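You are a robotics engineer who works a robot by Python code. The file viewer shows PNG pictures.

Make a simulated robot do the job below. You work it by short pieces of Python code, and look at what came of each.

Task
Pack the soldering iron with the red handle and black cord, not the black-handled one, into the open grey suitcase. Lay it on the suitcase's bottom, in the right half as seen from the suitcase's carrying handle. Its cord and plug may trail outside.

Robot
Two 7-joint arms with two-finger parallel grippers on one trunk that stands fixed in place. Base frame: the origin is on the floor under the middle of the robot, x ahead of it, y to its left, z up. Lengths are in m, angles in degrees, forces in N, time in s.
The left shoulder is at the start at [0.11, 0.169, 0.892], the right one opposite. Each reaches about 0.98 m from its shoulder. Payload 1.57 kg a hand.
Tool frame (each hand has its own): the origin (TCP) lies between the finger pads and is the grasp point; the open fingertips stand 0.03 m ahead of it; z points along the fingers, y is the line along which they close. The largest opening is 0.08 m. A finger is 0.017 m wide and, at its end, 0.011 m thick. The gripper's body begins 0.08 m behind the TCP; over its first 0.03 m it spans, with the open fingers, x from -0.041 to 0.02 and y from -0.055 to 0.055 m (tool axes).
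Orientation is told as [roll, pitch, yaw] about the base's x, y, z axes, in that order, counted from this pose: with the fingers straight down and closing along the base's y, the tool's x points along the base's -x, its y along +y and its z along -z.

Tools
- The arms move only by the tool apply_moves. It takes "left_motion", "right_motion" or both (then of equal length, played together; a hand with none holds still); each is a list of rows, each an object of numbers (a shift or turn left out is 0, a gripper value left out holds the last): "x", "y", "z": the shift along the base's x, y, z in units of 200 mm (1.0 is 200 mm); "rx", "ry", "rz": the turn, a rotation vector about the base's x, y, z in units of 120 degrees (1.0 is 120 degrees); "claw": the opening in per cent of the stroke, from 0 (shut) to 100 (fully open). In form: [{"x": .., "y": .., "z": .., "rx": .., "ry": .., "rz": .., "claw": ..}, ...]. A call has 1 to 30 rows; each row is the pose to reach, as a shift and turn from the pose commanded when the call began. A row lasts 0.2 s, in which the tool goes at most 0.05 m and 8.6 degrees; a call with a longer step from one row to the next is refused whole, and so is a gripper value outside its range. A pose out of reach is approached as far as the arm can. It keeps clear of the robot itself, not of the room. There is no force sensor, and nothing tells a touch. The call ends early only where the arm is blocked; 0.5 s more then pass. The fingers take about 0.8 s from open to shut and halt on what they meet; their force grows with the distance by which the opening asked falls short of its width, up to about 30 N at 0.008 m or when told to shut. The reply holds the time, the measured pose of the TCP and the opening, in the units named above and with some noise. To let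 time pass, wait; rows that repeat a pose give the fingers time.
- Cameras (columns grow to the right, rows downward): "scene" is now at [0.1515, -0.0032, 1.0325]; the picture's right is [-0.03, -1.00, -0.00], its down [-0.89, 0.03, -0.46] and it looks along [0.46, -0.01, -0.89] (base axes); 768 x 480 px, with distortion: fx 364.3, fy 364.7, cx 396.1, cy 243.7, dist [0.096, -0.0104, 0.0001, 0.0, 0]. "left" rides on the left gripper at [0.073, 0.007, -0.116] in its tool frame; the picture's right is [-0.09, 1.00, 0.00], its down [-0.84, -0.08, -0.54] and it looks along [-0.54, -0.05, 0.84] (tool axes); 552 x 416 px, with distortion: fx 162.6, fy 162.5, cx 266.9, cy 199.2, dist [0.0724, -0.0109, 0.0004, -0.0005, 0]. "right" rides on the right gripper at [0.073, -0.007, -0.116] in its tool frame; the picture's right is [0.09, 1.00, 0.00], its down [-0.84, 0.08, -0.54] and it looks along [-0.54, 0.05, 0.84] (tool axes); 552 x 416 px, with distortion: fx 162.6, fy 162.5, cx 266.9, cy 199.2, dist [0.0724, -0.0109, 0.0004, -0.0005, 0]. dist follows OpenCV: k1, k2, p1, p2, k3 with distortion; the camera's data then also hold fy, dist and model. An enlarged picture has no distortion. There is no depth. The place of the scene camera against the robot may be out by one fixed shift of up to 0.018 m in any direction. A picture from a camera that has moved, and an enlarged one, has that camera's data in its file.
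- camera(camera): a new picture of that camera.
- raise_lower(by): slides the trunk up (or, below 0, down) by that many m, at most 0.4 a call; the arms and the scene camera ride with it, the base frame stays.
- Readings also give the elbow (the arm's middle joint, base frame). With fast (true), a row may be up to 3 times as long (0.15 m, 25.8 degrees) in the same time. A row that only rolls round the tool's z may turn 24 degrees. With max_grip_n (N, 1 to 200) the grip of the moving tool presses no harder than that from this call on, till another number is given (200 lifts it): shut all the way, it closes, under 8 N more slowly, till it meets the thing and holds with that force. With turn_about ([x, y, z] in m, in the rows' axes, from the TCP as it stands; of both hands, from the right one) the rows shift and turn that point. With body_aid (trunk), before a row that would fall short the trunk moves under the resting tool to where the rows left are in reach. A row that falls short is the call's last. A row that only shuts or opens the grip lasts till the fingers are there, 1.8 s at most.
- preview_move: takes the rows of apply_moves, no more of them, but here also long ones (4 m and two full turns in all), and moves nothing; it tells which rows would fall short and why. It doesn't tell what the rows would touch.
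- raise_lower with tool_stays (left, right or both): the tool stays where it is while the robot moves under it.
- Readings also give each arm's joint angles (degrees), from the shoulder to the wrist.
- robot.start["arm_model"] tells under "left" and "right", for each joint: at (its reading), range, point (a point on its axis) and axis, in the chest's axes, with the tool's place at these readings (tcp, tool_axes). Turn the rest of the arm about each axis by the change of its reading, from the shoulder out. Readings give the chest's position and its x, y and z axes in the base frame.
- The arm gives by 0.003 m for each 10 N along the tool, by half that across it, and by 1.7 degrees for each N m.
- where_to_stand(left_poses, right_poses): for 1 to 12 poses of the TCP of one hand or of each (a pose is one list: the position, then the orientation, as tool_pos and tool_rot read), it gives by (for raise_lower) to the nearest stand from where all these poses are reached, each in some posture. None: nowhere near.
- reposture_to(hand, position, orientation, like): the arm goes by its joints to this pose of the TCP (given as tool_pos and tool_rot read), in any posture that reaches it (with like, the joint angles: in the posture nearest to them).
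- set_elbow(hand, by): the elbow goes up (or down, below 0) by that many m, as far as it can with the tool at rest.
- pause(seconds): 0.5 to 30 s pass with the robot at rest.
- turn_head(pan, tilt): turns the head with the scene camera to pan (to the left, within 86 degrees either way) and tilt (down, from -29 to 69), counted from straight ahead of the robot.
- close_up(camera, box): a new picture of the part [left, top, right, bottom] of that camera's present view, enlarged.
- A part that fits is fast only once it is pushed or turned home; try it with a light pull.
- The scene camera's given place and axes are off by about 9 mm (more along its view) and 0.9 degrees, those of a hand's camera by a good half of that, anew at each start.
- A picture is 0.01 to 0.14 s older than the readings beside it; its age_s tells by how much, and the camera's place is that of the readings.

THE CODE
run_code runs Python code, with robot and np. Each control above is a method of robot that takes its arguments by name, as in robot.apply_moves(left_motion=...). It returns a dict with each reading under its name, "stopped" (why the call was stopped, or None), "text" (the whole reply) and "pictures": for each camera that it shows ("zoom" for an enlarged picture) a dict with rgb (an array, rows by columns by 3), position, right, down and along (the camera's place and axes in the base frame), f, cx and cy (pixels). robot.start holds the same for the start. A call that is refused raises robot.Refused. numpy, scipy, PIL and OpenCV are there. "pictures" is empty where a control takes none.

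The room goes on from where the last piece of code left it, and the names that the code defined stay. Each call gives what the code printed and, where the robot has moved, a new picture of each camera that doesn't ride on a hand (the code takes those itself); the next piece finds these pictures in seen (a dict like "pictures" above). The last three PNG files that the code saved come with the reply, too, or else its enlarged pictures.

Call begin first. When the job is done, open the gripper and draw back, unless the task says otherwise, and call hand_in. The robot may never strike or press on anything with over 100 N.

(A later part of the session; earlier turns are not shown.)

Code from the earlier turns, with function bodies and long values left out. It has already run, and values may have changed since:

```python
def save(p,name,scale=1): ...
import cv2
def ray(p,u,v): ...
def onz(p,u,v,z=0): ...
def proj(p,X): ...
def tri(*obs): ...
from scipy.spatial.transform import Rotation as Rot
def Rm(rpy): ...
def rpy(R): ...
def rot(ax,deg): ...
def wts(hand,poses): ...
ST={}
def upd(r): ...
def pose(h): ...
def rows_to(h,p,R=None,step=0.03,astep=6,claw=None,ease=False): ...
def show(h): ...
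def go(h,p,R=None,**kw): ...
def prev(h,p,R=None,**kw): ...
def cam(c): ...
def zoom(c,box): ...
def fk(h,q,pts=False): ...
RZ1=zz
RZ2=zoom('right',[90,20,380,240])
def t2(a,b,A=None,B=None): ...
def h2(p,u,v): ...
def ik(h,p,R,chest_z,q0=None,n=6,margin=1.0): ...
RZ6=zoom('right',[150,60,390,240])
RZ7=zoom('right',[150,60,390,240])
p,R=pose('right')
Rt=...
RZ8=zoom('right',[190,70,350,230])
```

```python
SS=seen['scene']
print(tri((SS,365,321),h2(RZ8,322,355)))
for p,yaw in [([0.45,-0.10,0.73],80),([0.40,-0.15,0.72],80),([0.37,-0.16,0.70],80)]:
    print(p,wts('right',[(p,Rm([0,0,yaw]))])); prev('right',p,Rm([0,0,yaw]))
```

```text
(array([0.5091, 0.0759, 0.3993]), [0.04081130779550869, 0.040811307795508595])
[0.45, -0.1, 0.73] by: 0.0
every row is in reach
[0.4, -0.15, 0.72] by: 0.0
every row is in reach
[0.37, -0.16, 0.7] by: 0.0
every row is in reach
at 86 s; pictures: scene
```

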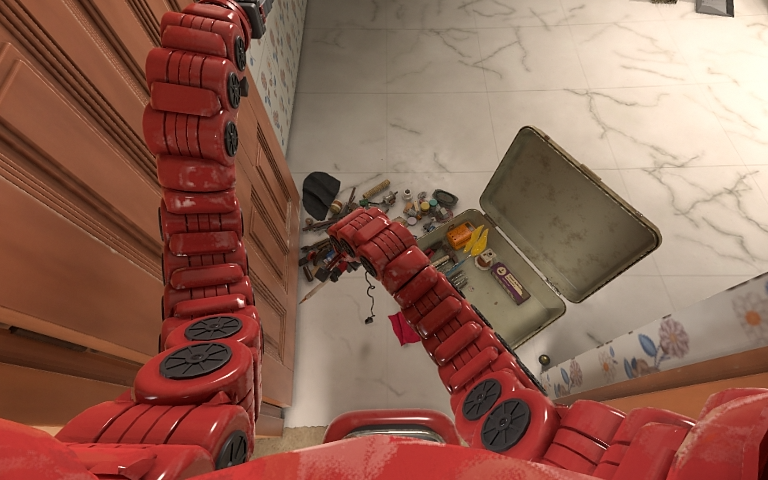

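```python
def slow(h,p,R=None,n=25):
    p0,R0_=pose(h);d=np.array(p,float)-p0
    rv=np.zeros(3) if R is None else Rot.from_matrix(R@R0_.T).as_rotvec()*180/np.pi
    rows=[]
    for i in range(1,n+1):
        a=0.5-0.5*np.cos(np.pi*i/n)
        rows.append({k:float(v) for k,v in dict(x=d[0]*a/0.2,y=d[1]*a/0.2,z=d[2]*a/0.2,rx=rv[0]*a/120,ry=rv[1]*a/120,rz=rv[2]*a/120).items()})
    t=robot.preview_move(**{h+'_motion':rows})['text']
    if 'every row' not in t: print('NOT MOVED',t); return None
    r=upd(robot.apply_moves(**{h+'_motion':rows})); show(h); return r
r=upd(robot.raise_lower(by=0.05)); show('right')
slow('right',[0.46,0.0,0.77],Rm([0,0,30]),n=25)
slow('right',[0.385,-0.16,0.75],Rm([0,0,80]),n=28)
upd(robot.pause(seconds=4))
save(cam('right'),'r.png',2)
save(zoom('scene',[300,220,560,420]),'zs.png')
```

```text
right [0.5293, 0.0991, 0.7906] [14.8, -0.1, -44.5] open 0.0197 j [-46.2, 7.9, 13.3, 19.0, 26.2, -28.8, 84.4] elb [0.3385, -0.0715, 1.0353] chest [-0.0084, -0.0004, 1.3632] stopped None t 88.9
right [0.4599, 0.0001, 0.7712] [0.0, -0.2, 30.1] open 0.0197 j [-48.1, 3.8, 21.7, 21.6, 43.2, -33.0, 15.8] elb [0.3315, -0.137, 1.0378] chest [-0.0078, -0.0013, 1.3659] stopped None t 94.8
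right [0.3865, -0.1601, 0.7496] [-0.2, 0.0, 79.7] open 0.0197 j [-23.3, -3.7, 28.9, 27.4, 56.3, -30.0, -40.0] elb [0.2439, -0.2801, 1.0449] chest [-0.008, -0.0016, 1.3664] stopped None t 100.9
at 105 s; pictures: scene, r.png, zs.png
```

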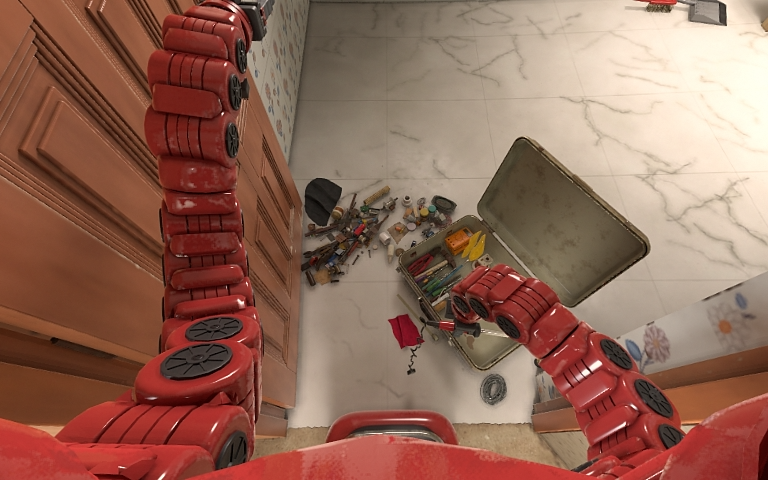

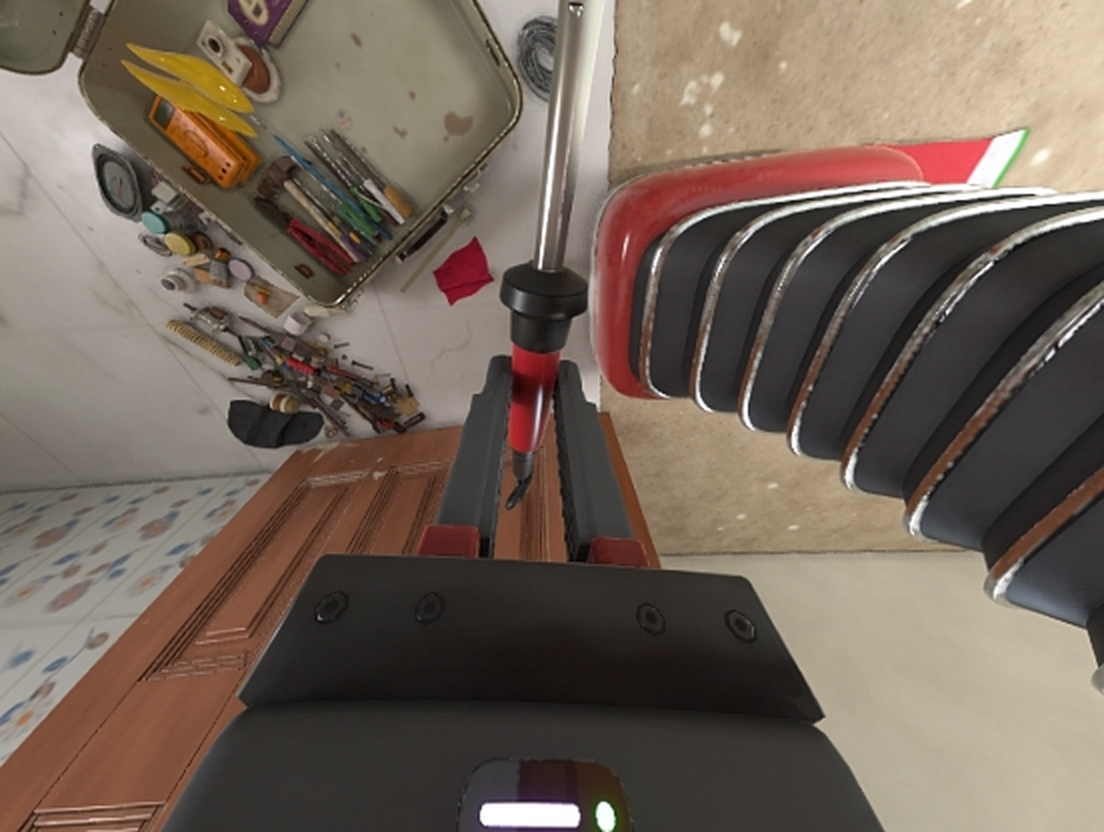

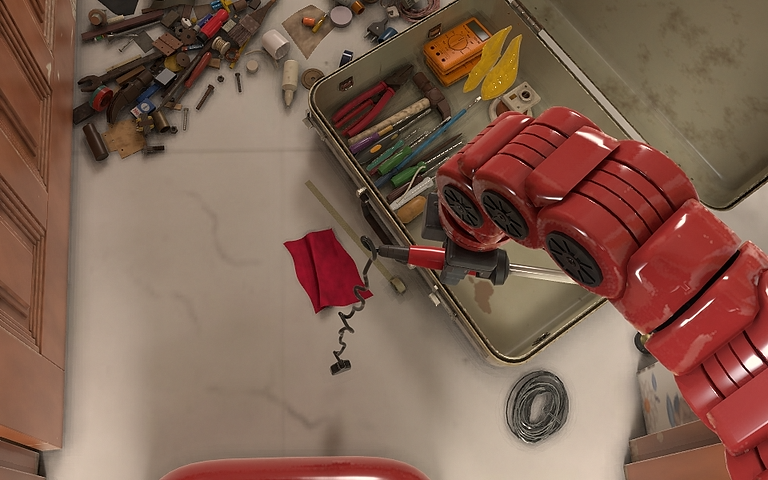

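```python
r=upd(robot.raise_lower(by=-0.12)); show('right')
save(zoom('scene',[320,240,560,420]),'zs0.png')
r=upd(robot.raise_lower(by=-0.10)); show('right')
save(zoom('scene',[320,240,560,420]),'zs.png')
```

```text
right [0.3879, -0.1587, 0.6299] [-0.2, 0.0, 79.7] open 0.0196 j [-22.8, -3.7, 29.0, 27.6, 56.3, -30.1, -39.9] elb [0.2452, -0.2793, 0.9202] chest [-0.0076, -0.0013, 1.2451] stopped None t 107.0
right [0.3866, -0.1597, 0.5299] [-0.2, -0.1, 79.7] open 0.0196 j [-22.4, -3.7, 29.0, 27.6, 56.4, -30.2, -40.0] elb [0.2455, -0.2794, 0.8234] chest [-0.0067, -0.0016, 1.1455] stopped None t 109.3
at 109 s; pictures: scene, zs0.png, zs.png
```

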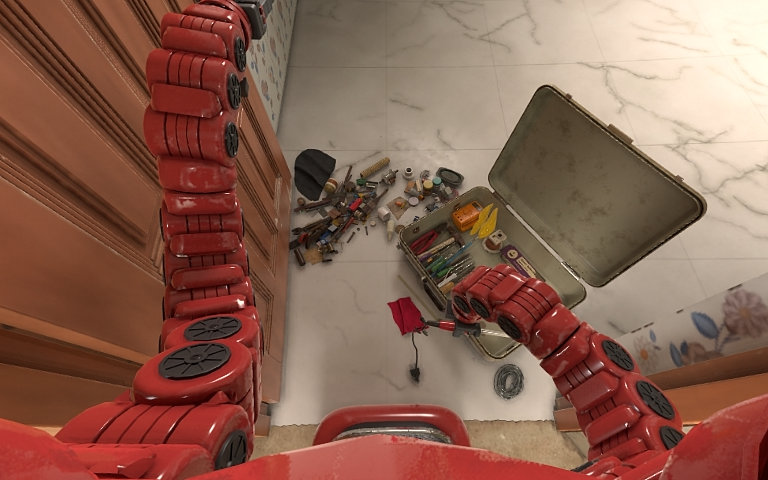

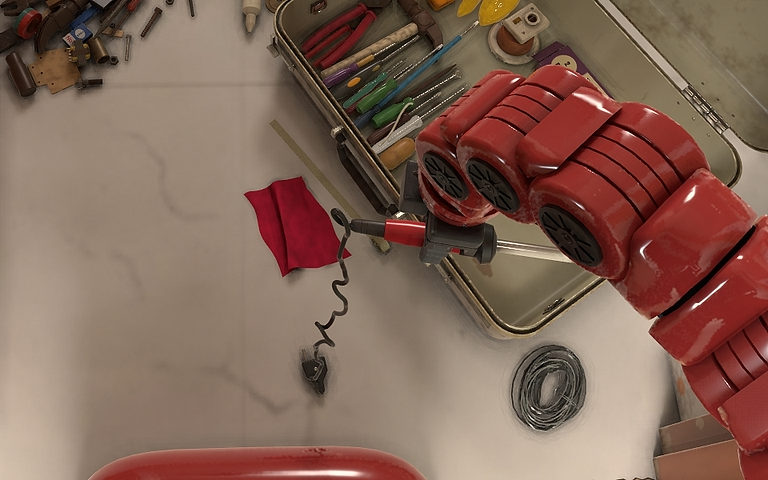

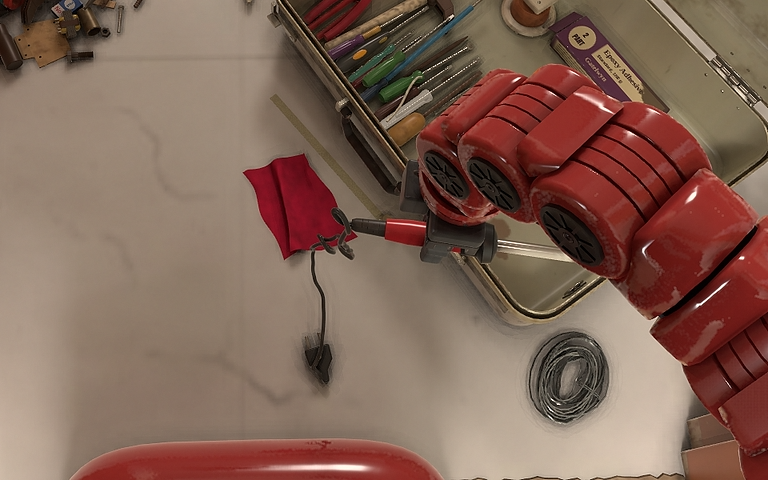

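```python
slow('right',[0.47,-0.32,0.53],Rm([0,0,80]),n=20)
r=upd(robot.raise_lower(by=-0.11)); show('right')
save(zoom('scene',[340,220,580,400]),'zs0.png')
p,R=pose('right')
slow('right',[0.57,-0.40,p[2]+0.035],Rm([0,0,80]),n=18)
save(zoom('scene',[340,220,580,400]),'zs.png')
save(cam('right'),'r.png',2)
```

```text
right [0.4693, -0.3179, 0.5298] [-0.1, 0.4, 80.3] open 0.0196 j [-17.7, 2.0, 29.6, 17.6, 58.5, -28.7, -79.4] elb [0.2873, -0.3169, 0.8322] chest [-0.0066, -0.0018, 1.1451] stopped None t 114.1
right [0.4699, -0.3198, 0.4205] [-0.1, 0.4, 80.3] open 0.0196 j [-16.8, 2.0, 29.3, 17.8, 57.8, -28.8, -79.4] elb [0.2863, -0.3186, 0.7247] chest [-0.0048, -0.0004, 1.0345] stopped None t 116.1
right [0.5695, -0.3991, 0.4553] [0.2, 0.1, 80.2] open 0.0196 j [-7.5, 18.3, 20.4, 3.1, 22.5, -25.3, -113.8] elb [0.4255, -0.3005, 0.7838] chest [-0.0046, -0.0005, 1.0346] stopped None t 120.9
at 121 s; pictures: scene, zs0.png, zs.png, r.png
```

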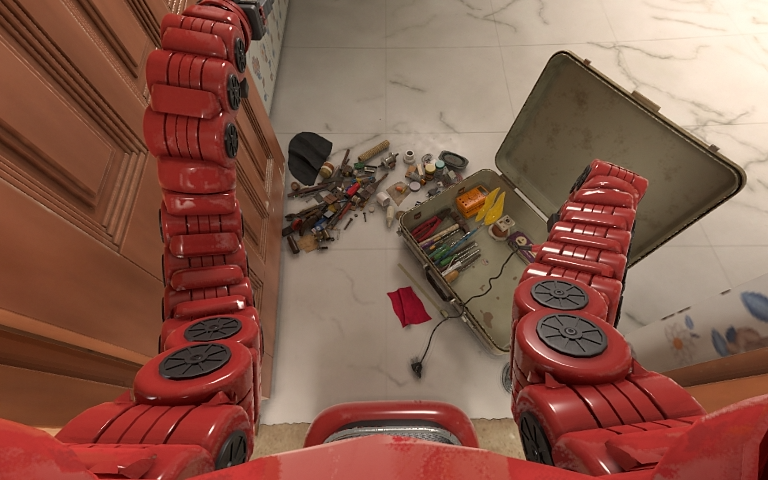

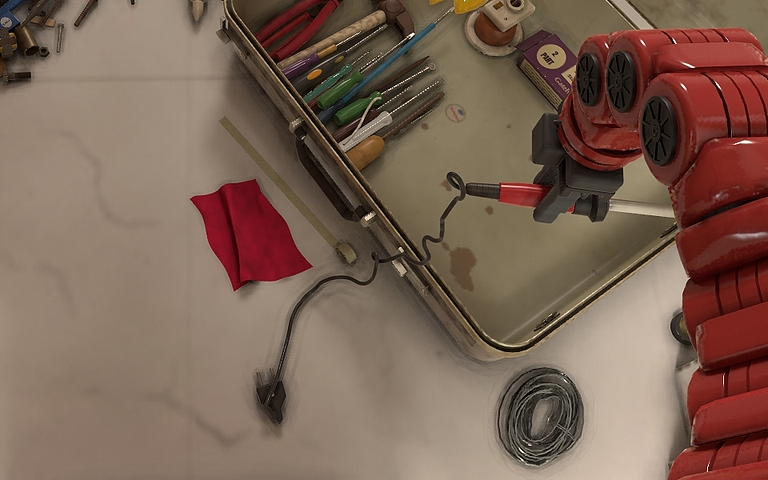

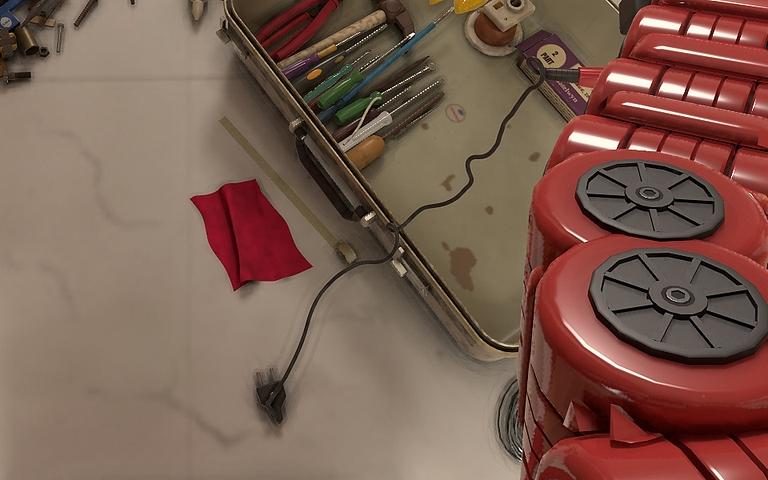

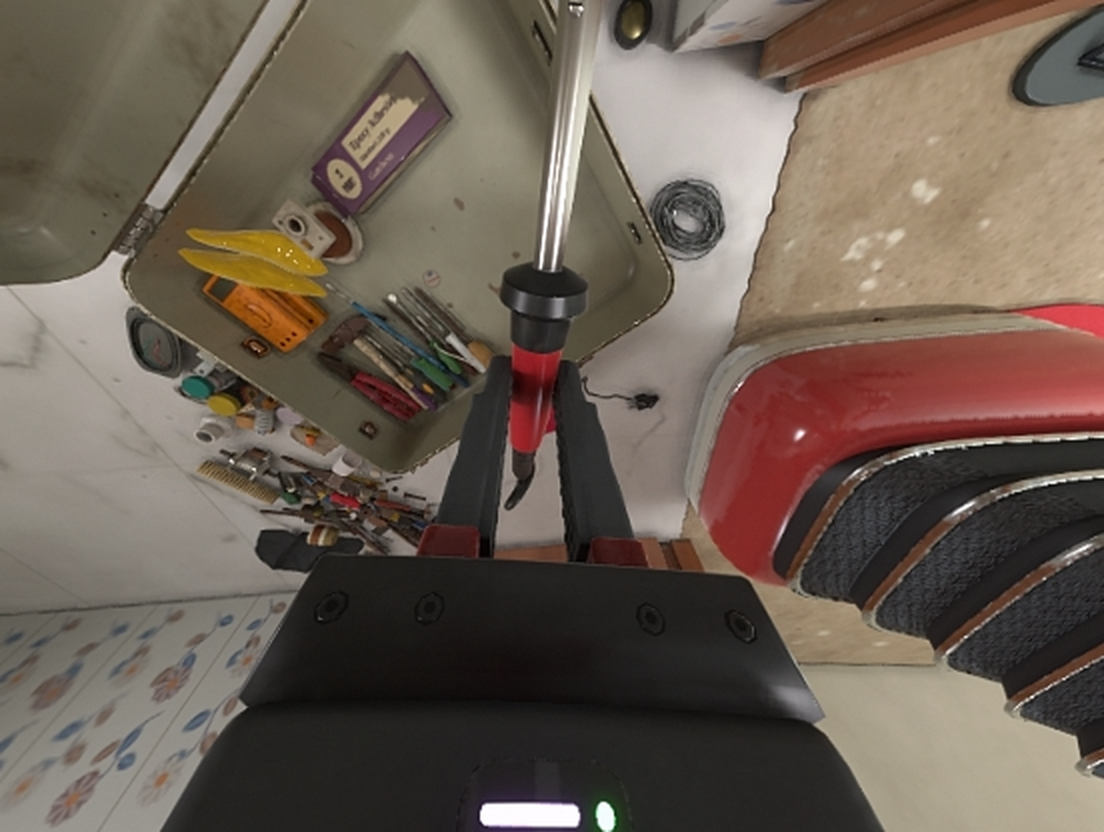

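```python
r=upd(robot.raise_lower(by=-0.12)); show('right')
save(zoom('scene',[380,200,620,380]),'zs0.png')
r=upd(robot.raise_lower(by=-0.10)); show('right')
save(zoom('scene',[380,200,620,380]),'zs.png')
save(cam('right'),'r.png',2)
```

```text
right [0.5685, -0.3996, 0.3349] [0.1, 0.1, 80.2] open 0.0196 j [-7.3, 18.4, 20.2, 2.9, 22.2, -25.0, -114.1] elb [0.426, -0.301, 0.6669] chest [-0.0043, -0.0006, 0.9178] stopped None t 123.2
right [0.5696, -0.3997, 0.2354] [0.2, 0.1, 80.2] open 0.0196 j [-7.1, 18.5, 20.2, 2.8, 22.0, -25.0, -114.1] elb [0.4275, -0.2993, 0.5661] chest [-0.0045, -0.0017, 0.8168] stopped None t 125.3
at 125 s; pictures: scene, zs0.png, zs.png, r.png
```

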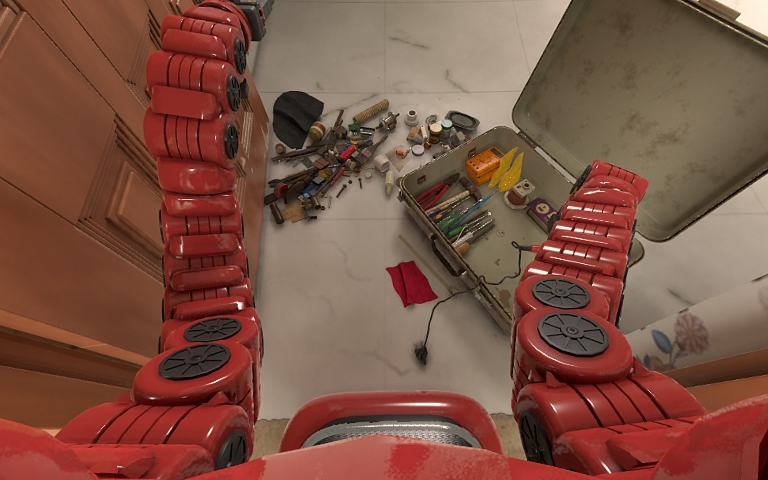

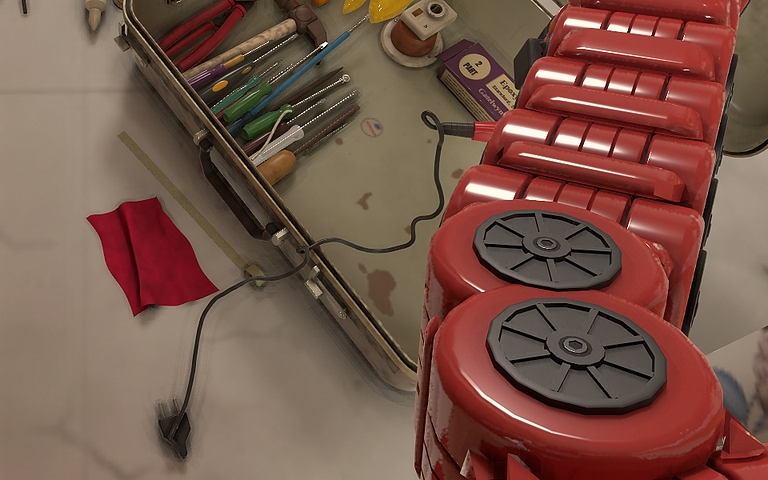

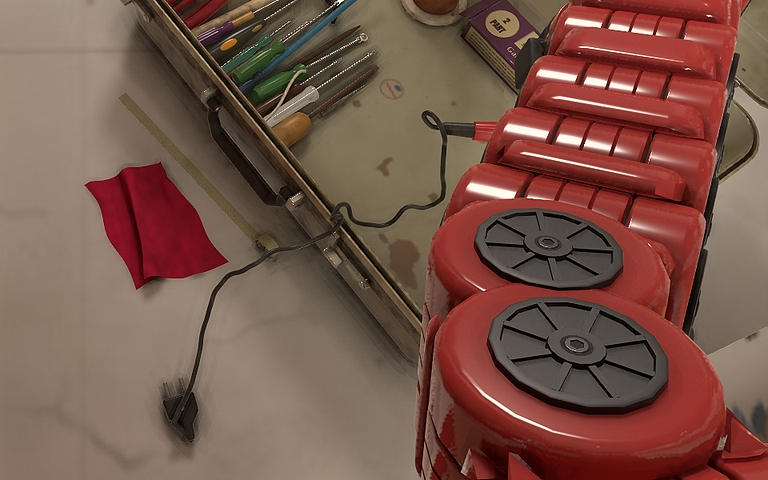

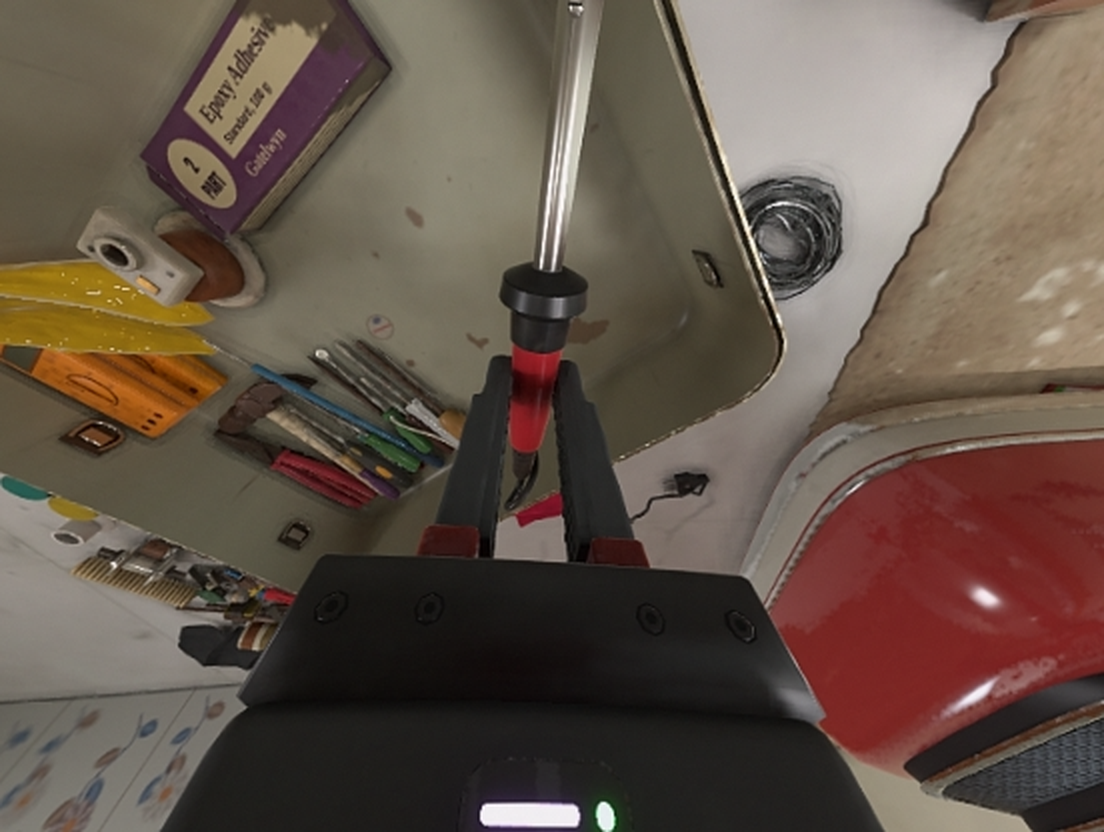

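```python
prev('right',[0.585,-0.395,0.235],Rm([0,0,90]))
slow('right',[0.585,-0.395,0.262],Rm([0,0,90]),n=10)
r=upd(robot.raise_lower(by=-0.12)); print(r['text'])
save(zoom('scene',[380,180,620,360]),'zs.png')
save(cam('right'),'r.png',2)
```

```text
every row is in reach
right [0.5852, -0.3944, 0.262] [0.1, -0.2, 89.6] open 0.0196 j [-5.6, 18.2, 19.4, 5.2, 21.5, -27.6, -120.3] elb [0.4265, -0.2988, 0.5689] chest [-0.0045, -0.0017, 0.8168] stopped None t 127.7
t: 129.9
left_tool_pos: [0.8016, 0.2183, 0.55]
left_tool_rot: [1.1, -74.6, -0.7]
left_opening: 0.0476
left_joint angles: [-4.2, 14.0, 14.7, 24.9, 22.2, -22.3, 8.1]
left_elbow: [0.417, 0.241, 0.4834]
right_tool_pos: [0.5863, -0.3944, 0.1423]
right_tool_rot: [0.0, -0.2, 89.6]
right_opening: 0.0196
right_joint angles: [-5.6, 18.1, 19.5, 5.4, 21.7, -27.7, -120.2]
right_elbow: [0.4295, -0.3014, 0.4518]
trunk travel left (down, up): [-0.093, 0.797]
chest position: [-0.004, -0.0014, 0.6959]
chest axes: [[1.0, 0.0, 0.0051], [0.0, 1.0, 0.0013], [-0.0051, -0.0013, 1.0]]
head pan, tilt: [-1.6, 62.8]
at 130 s; pictures: scene, zs.png, r.png
```

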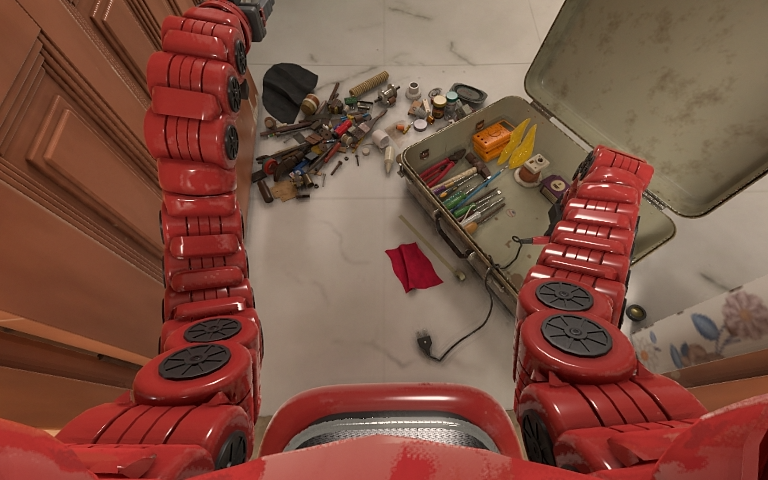

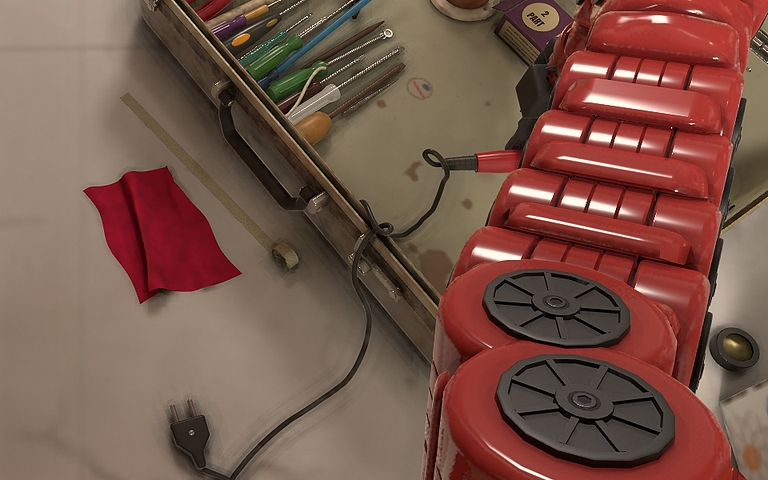

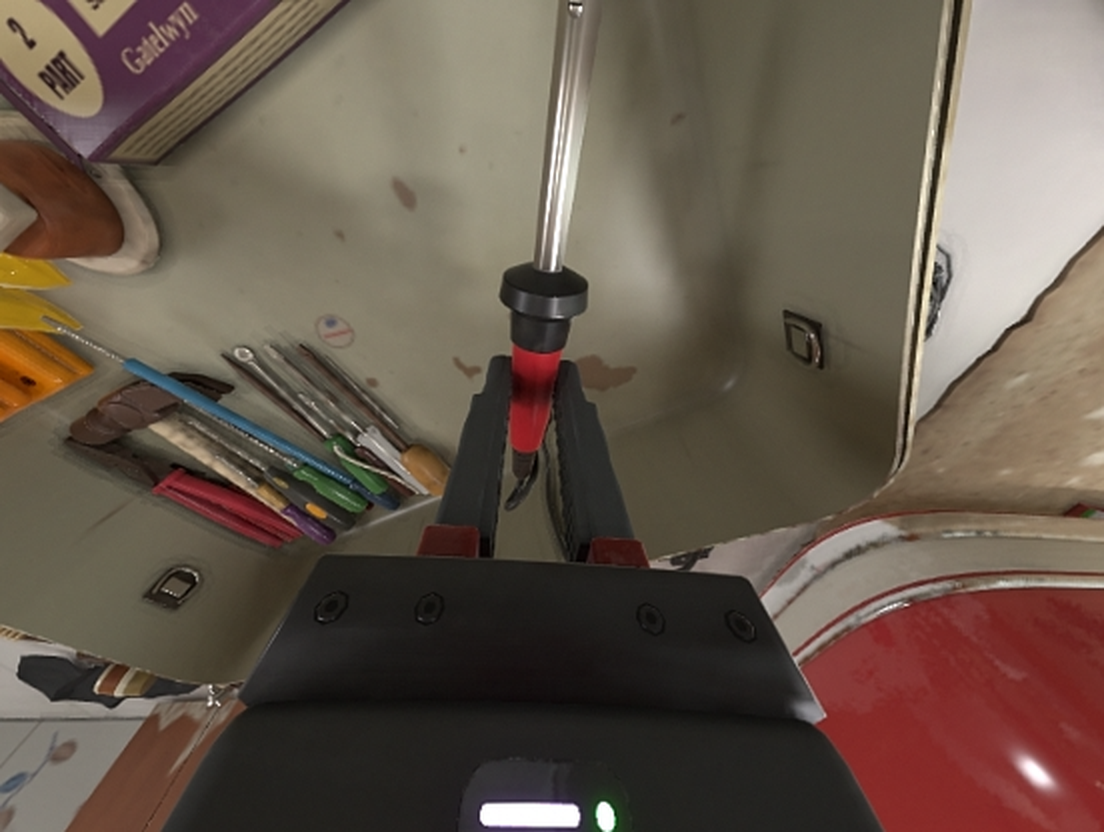

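```python
RA=zoom('right',[130,30,370,210]); save(RA,'za.png',2)
r=upd(robot.raise_lower(by=-0.085)); print(r['text'])
RB=zoom('right',[130,30,370,210]); save(RB,'zb.png',2)
save(zoom('scene',[420,170,620,320]),'zs.png')
```

```text
t: 131.9
left_tool_pos: [0.8012, 0.2196, 0.4654]
left_tool_rot: [1.1, -74.6, -0.7]
left_opening: 0.0476
left_joint angles: [-4.2, 14.0, 14.8, 25.0, 22.4, -22.4, 8.2]
left_elbow: [0.4183, 0.2425, 0.3986]
right_tool_pos: [0.5859, -0.3957, 0.0558]
right_tool_rot: [0.0, -0.2, 89.6]
right_opening: 0.0196
right_joint angles: [-5.7, 18.0, 19.6, 5.4, 21.9, -27.7, -120.2]
right_elbow: [0.4268, -0.3004, 0.3654]
trunk travel left (down, up): [-0.008, 0.882]
chest position: [-0.0034, -0.002, 0.6097]
chest axes: [[1.0, 0.0, 0.0051], [0.0, 1.0, 0.0013], [-0.0051, -0.0013, 1.0]]
head pan, tilt: [-1.6, 62.8]
at 132 s; pictures: scene, za.png, zb.png, zs.png
```

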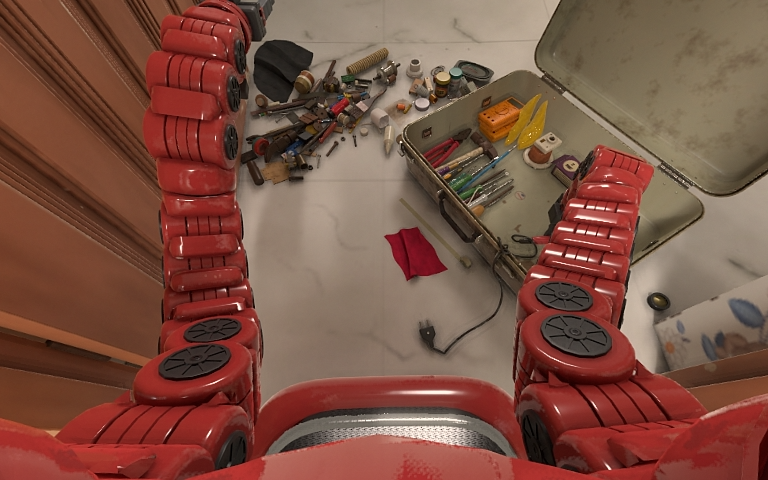

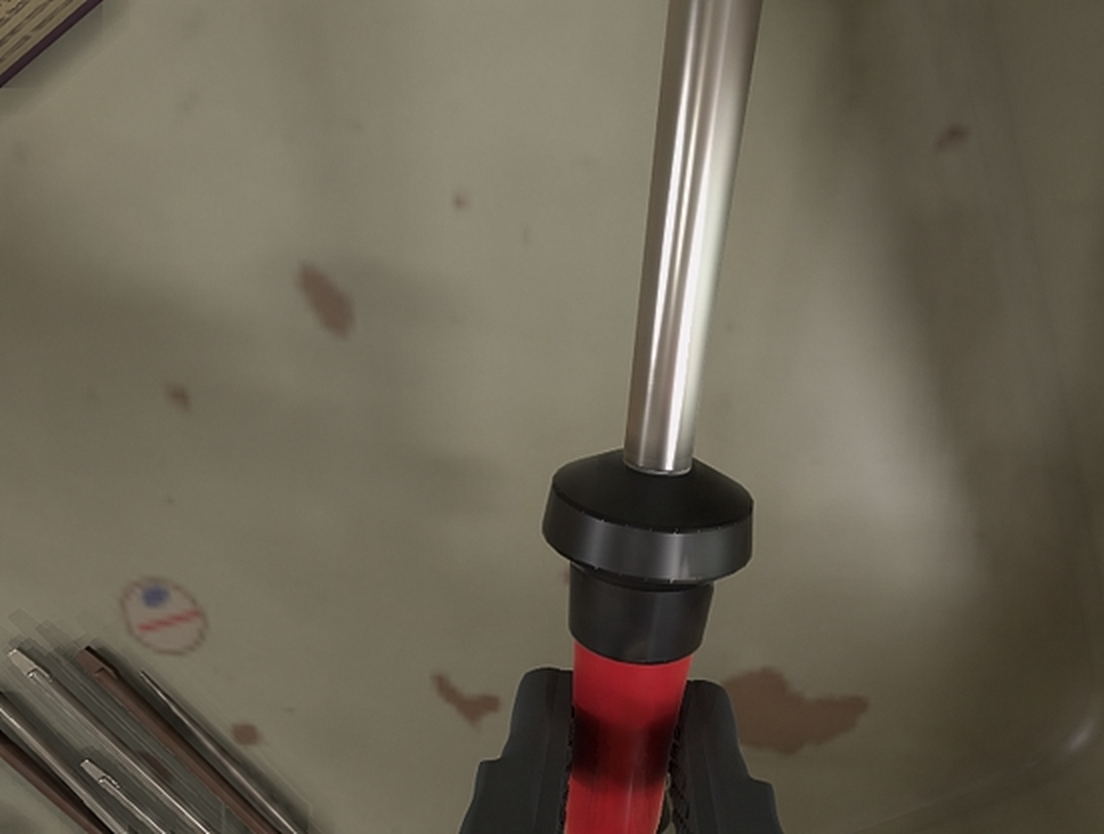

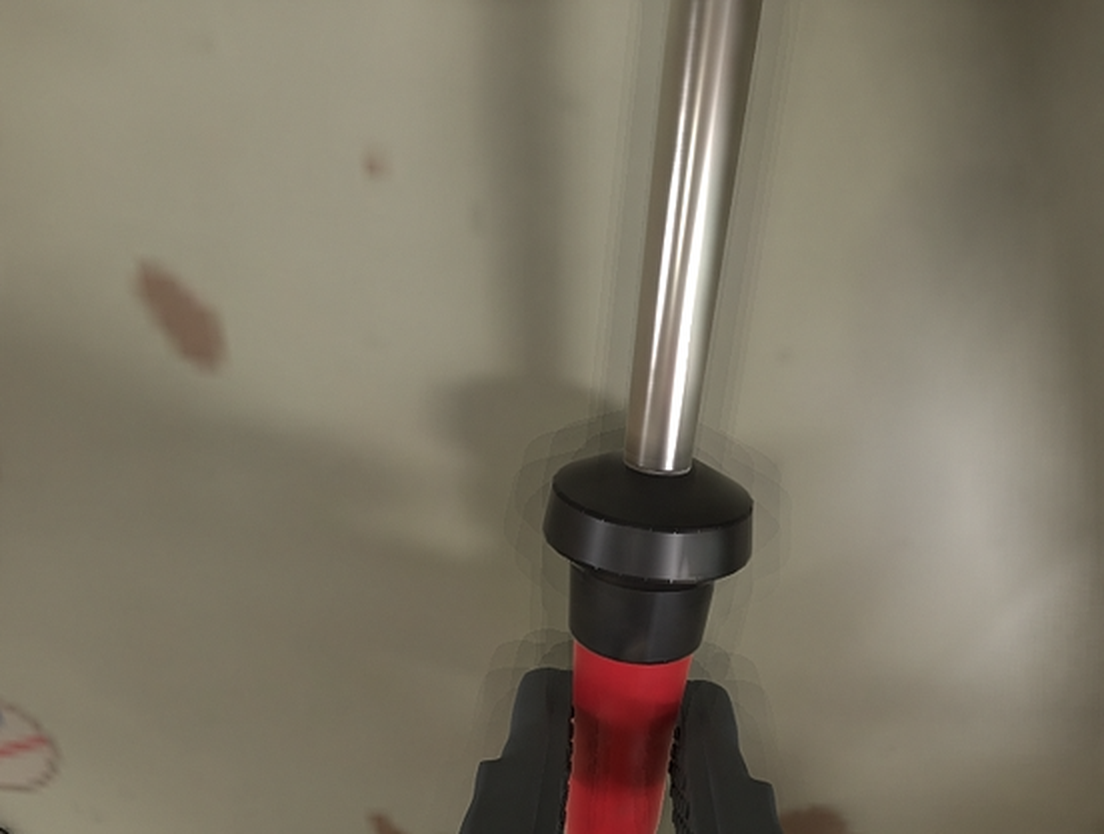

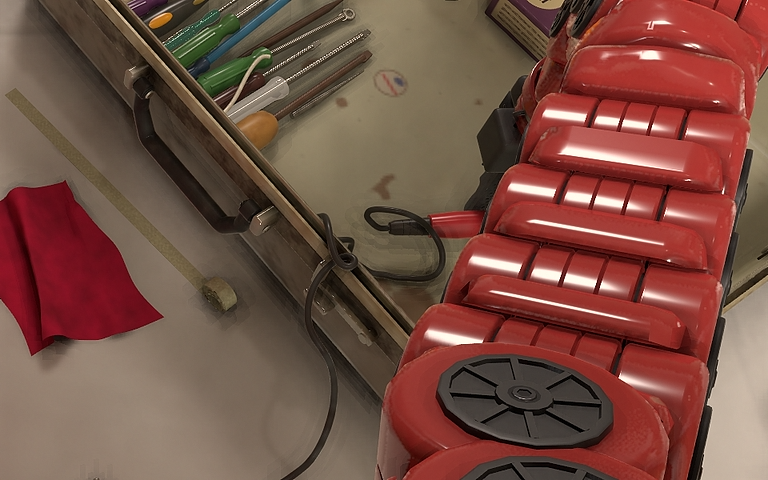

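```python
print(tri(h2(RA,460,201),h2(RB,374,163)))
print(tri(h2(RA,326,299),h2(RB,181,315)))
print(tri(h2(RA,460,201),h2(RB,374,163),h2(RZ1,569,478),h2(RZ2,530,562)))
print(tri(h2(RA,326,299),h2(RB,181,315),h2(RZ2,571,618)))
print(tri(h2(RA,164,615),h2(RZ1,742,601),h2(RZ2,710,713)))
prev('right',[0.586,-0.3955,0.033],None,step=0.004)
slow('right',[0.586,-0.3955,0.042],None,n=5)
RC=zoom('right',[130,30,370,210]); save(RC,'zb.png',2)
```

```text
(array([ 0.6337, -0.4789,  0.0209]), [0.000190775789512466, 0.00019077578951236883])
(array([ 0.6721, -0.4548,  0.0119]), [0.0003033602564105255, 0.0003033602564107292])
(array([ 0.6354, -0.4803,  0.013 ]), [0.0012609030210384922, 0.0007095412203382955, 0.001316546141475695, 0.002839912426100296])
(array([ 0.6676, -0.456 ,  0.0225]), [0.001304285099743325, 0.0005604603491720315, 0.0010163558576847954])
(array([ 0.7374, -0.3595,  0.0113]), [0.0010568015367710582, 0.0012975660032514137, 0.0021384952930809283])
every row is in reach
right [0.5858, -0.3954, 0.0427] [0.1, -0.2, 89.6] open 0.0196 j [-3.3, 19.0, 17.7, 3.8, 18.8, -26.0, -121.2] elb [0.4346, -0.3008, 0.366] chest [-0.0033, -0.002, 0.6097] stopped None t 133.3
at 133 s; pictures: scene, zb.png
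```

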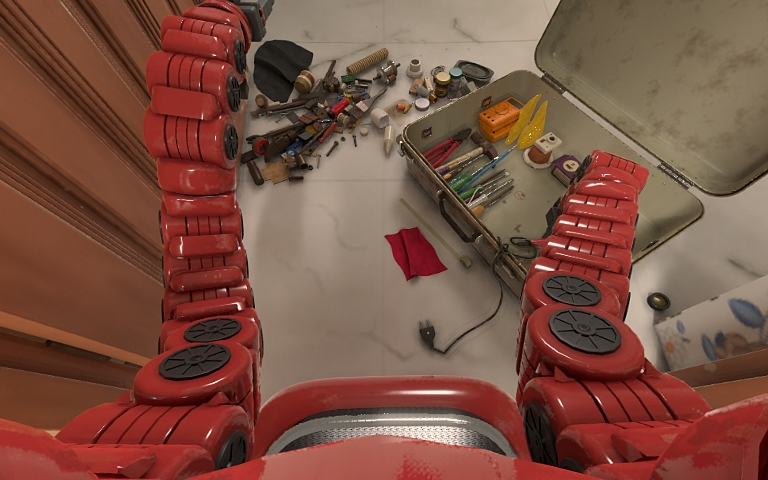

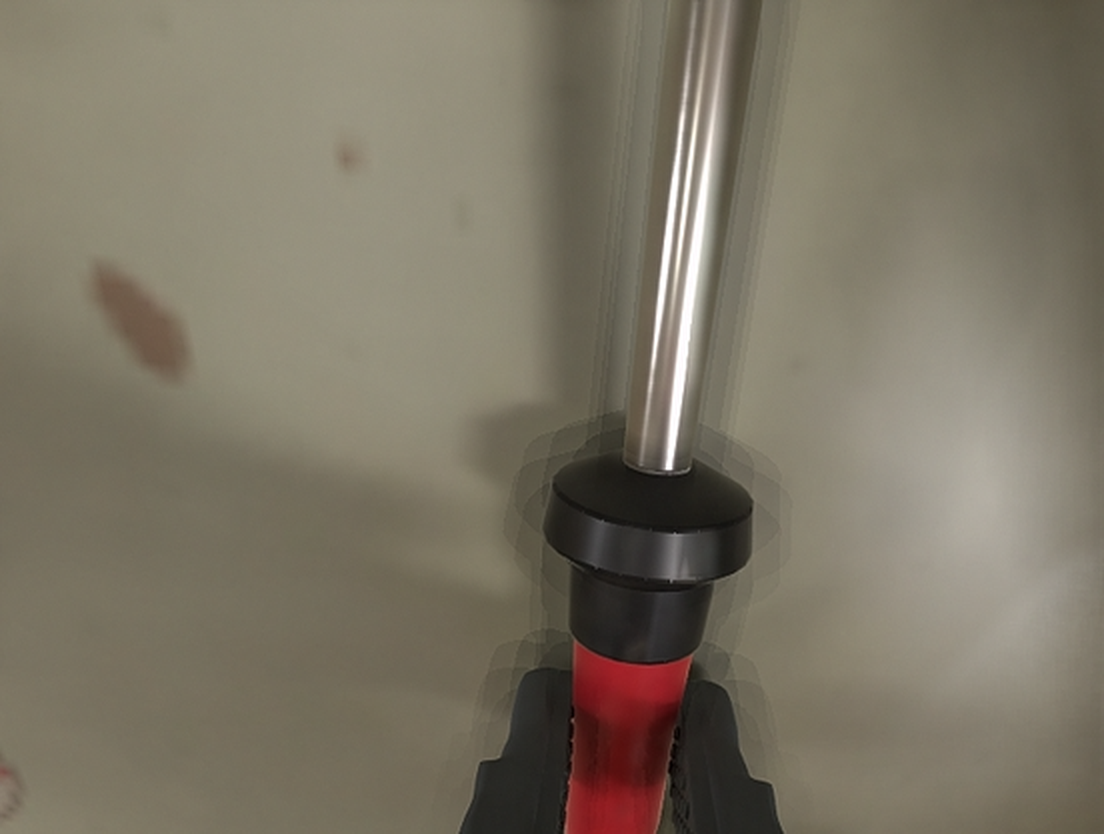

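```python
def gray(p): return cv2.cvtColor(p['rgb'],cv2.COLOR_RGB2GRAY).astype(np.float32)
def shift(a,b,box,m=14):
    x0,y0,x1,y1=box
    T=a[y0:y1,x0:x1];I=b[y0-m:y1+m,x0-m:x1+m]
    c=cv2.matchTemplate(I,T,cv2.TM_CCOEFF_NORMED);_,mx,_,(x,y)=cv2.minMaxLoc(c)
    def sub(v,i): 
        if i<=0 or i>=len(v)-1: return 0
        return 0.5*(v[i-1]-v[i+1])/(v[i-1]-2*v[i]+v[i+1])
    return round(x-m+sub(c[y],x),2),round(y-m+sub(c[:,x],y),2)
g0=gray(RC)
def probe(dz=0.0015):
    upd(robot.apply_moves(right_motion=[dict(z=-dz/0.2)]*3))
    P=zoom('right',[130,30,370,210]);g=gray(P)
    print(ST['right_tool_pos'],ST['right_tool_rot'],ST['stopped'],'collar',shift(g0,g,(275,225,375,295)),'stain',shift(g0,g,(35,120,105,200),m=20),'spot',shift(g0,g,(160,62,190,95)))
    return P
for i in range(3): P=probe()
save(P,'zb.png',2)
```

```text
[0.5856, -0.3951, 0.0407] [0.1, -0.2, 89.6] None collar (np.float32(-0.01), np.float32(-0.02)) stain (np.float32(-3.98), np.float32(-0.48)) spot (np.float32(-3.48), np.float32(-1.67))
[0.5848, -0.3953, 0.0385] [0.0, -0.2, 89.6] None collar (np.float32(-0.03), np.float32(-0.03)) stain (np.float32(-7.46), np.float32(1.36)) spot (np.float32(-6.13), np.float32(-0.76))
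[0.5849, -0.3954, 0.0381] [0.1, -0.2, 89.6] None collar (np.float32(-0.04), np.float32(-0.08)) stain (np.float32(-7.8), np.float32(0.79)) spot (np.float32(-6.24), np.float32(-1.0))
at 136 s; pictures: scene, zb.png
```

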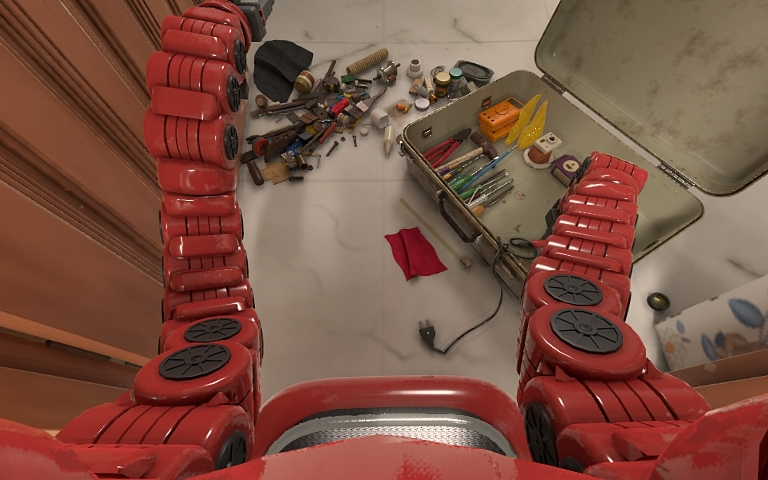

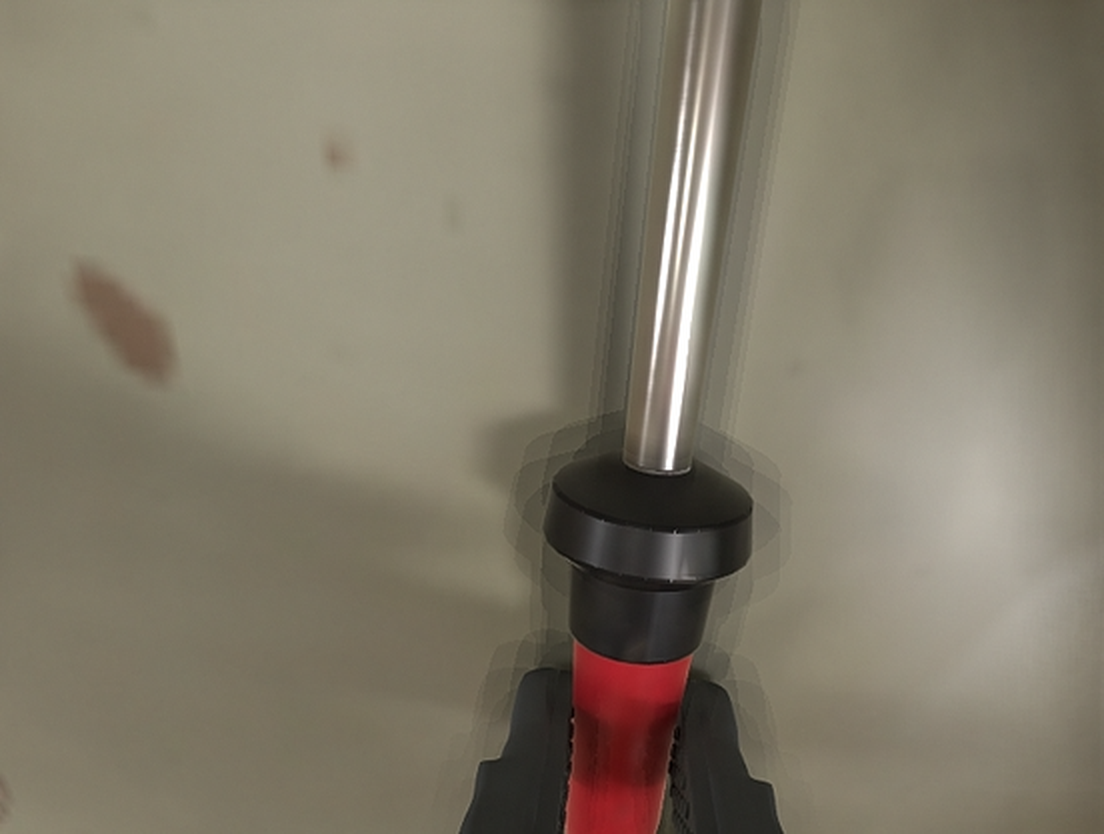

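```python
P=probe()
save(zoom('scene',[460,190,600,300]),'zs.png')
```

```text
[0.5849, -0.3955, 0.0381] [0.0, -0.2, 89.6] None collar (np.float32(-0.08), np.float32(-0.1)) stain (np.float32(-7.08), np.float32(1.7)) spot (np.float32(-5.89), np.float32(-0.25))
at 137 s; pictures: scene, zs.png
```

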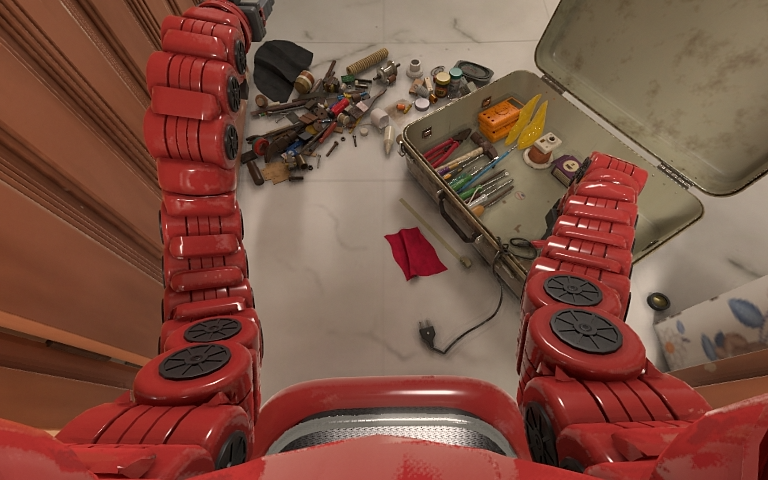

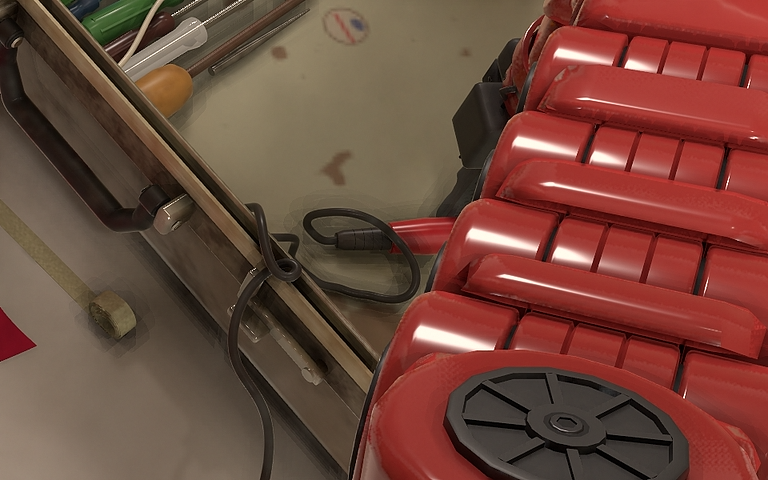

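```python
upd(robot.apply_moves(right_motion=[dict(z=0.0015/0.2)]*2)); show('right')
r=upd(robot.apply_moves(right_motion=[dict(claw=c) for c in(20,24,27,30,33,36,40,45,50,55,55)])); show('right')
upd(robot.pause(seconds=1.5))
save(cam('right'),'r.png',2)
save(zoom('scene',[460,190,600,300]),'zs.png')
```

```text
right [0.5846, -0.3955, 0.0381] [0.0, -0.2, 89.6] open 0.0196 j [-3.0, 18.9, 17.5, 3.7, 18.8, -25.8, -121.3] elb [0.4362, -0.3006, 0.3629] chest [-0.0034, -0.0019, 0.6097] stopped None t 137.2
right [0.5852, -0.3945, 0.0384] [-0.1, -0.5, 89.8] open 0.0441 j [-2.6, 19.0, 17.3, 3.5, 18.8, -25.7, -121.7] elb [0.4338, -0.303, 0.3637] chest [-0.0034, -0.002, 0.6097] stopped None t 140.1
at 142 s; pictures: scene, r.png, zs.png
```

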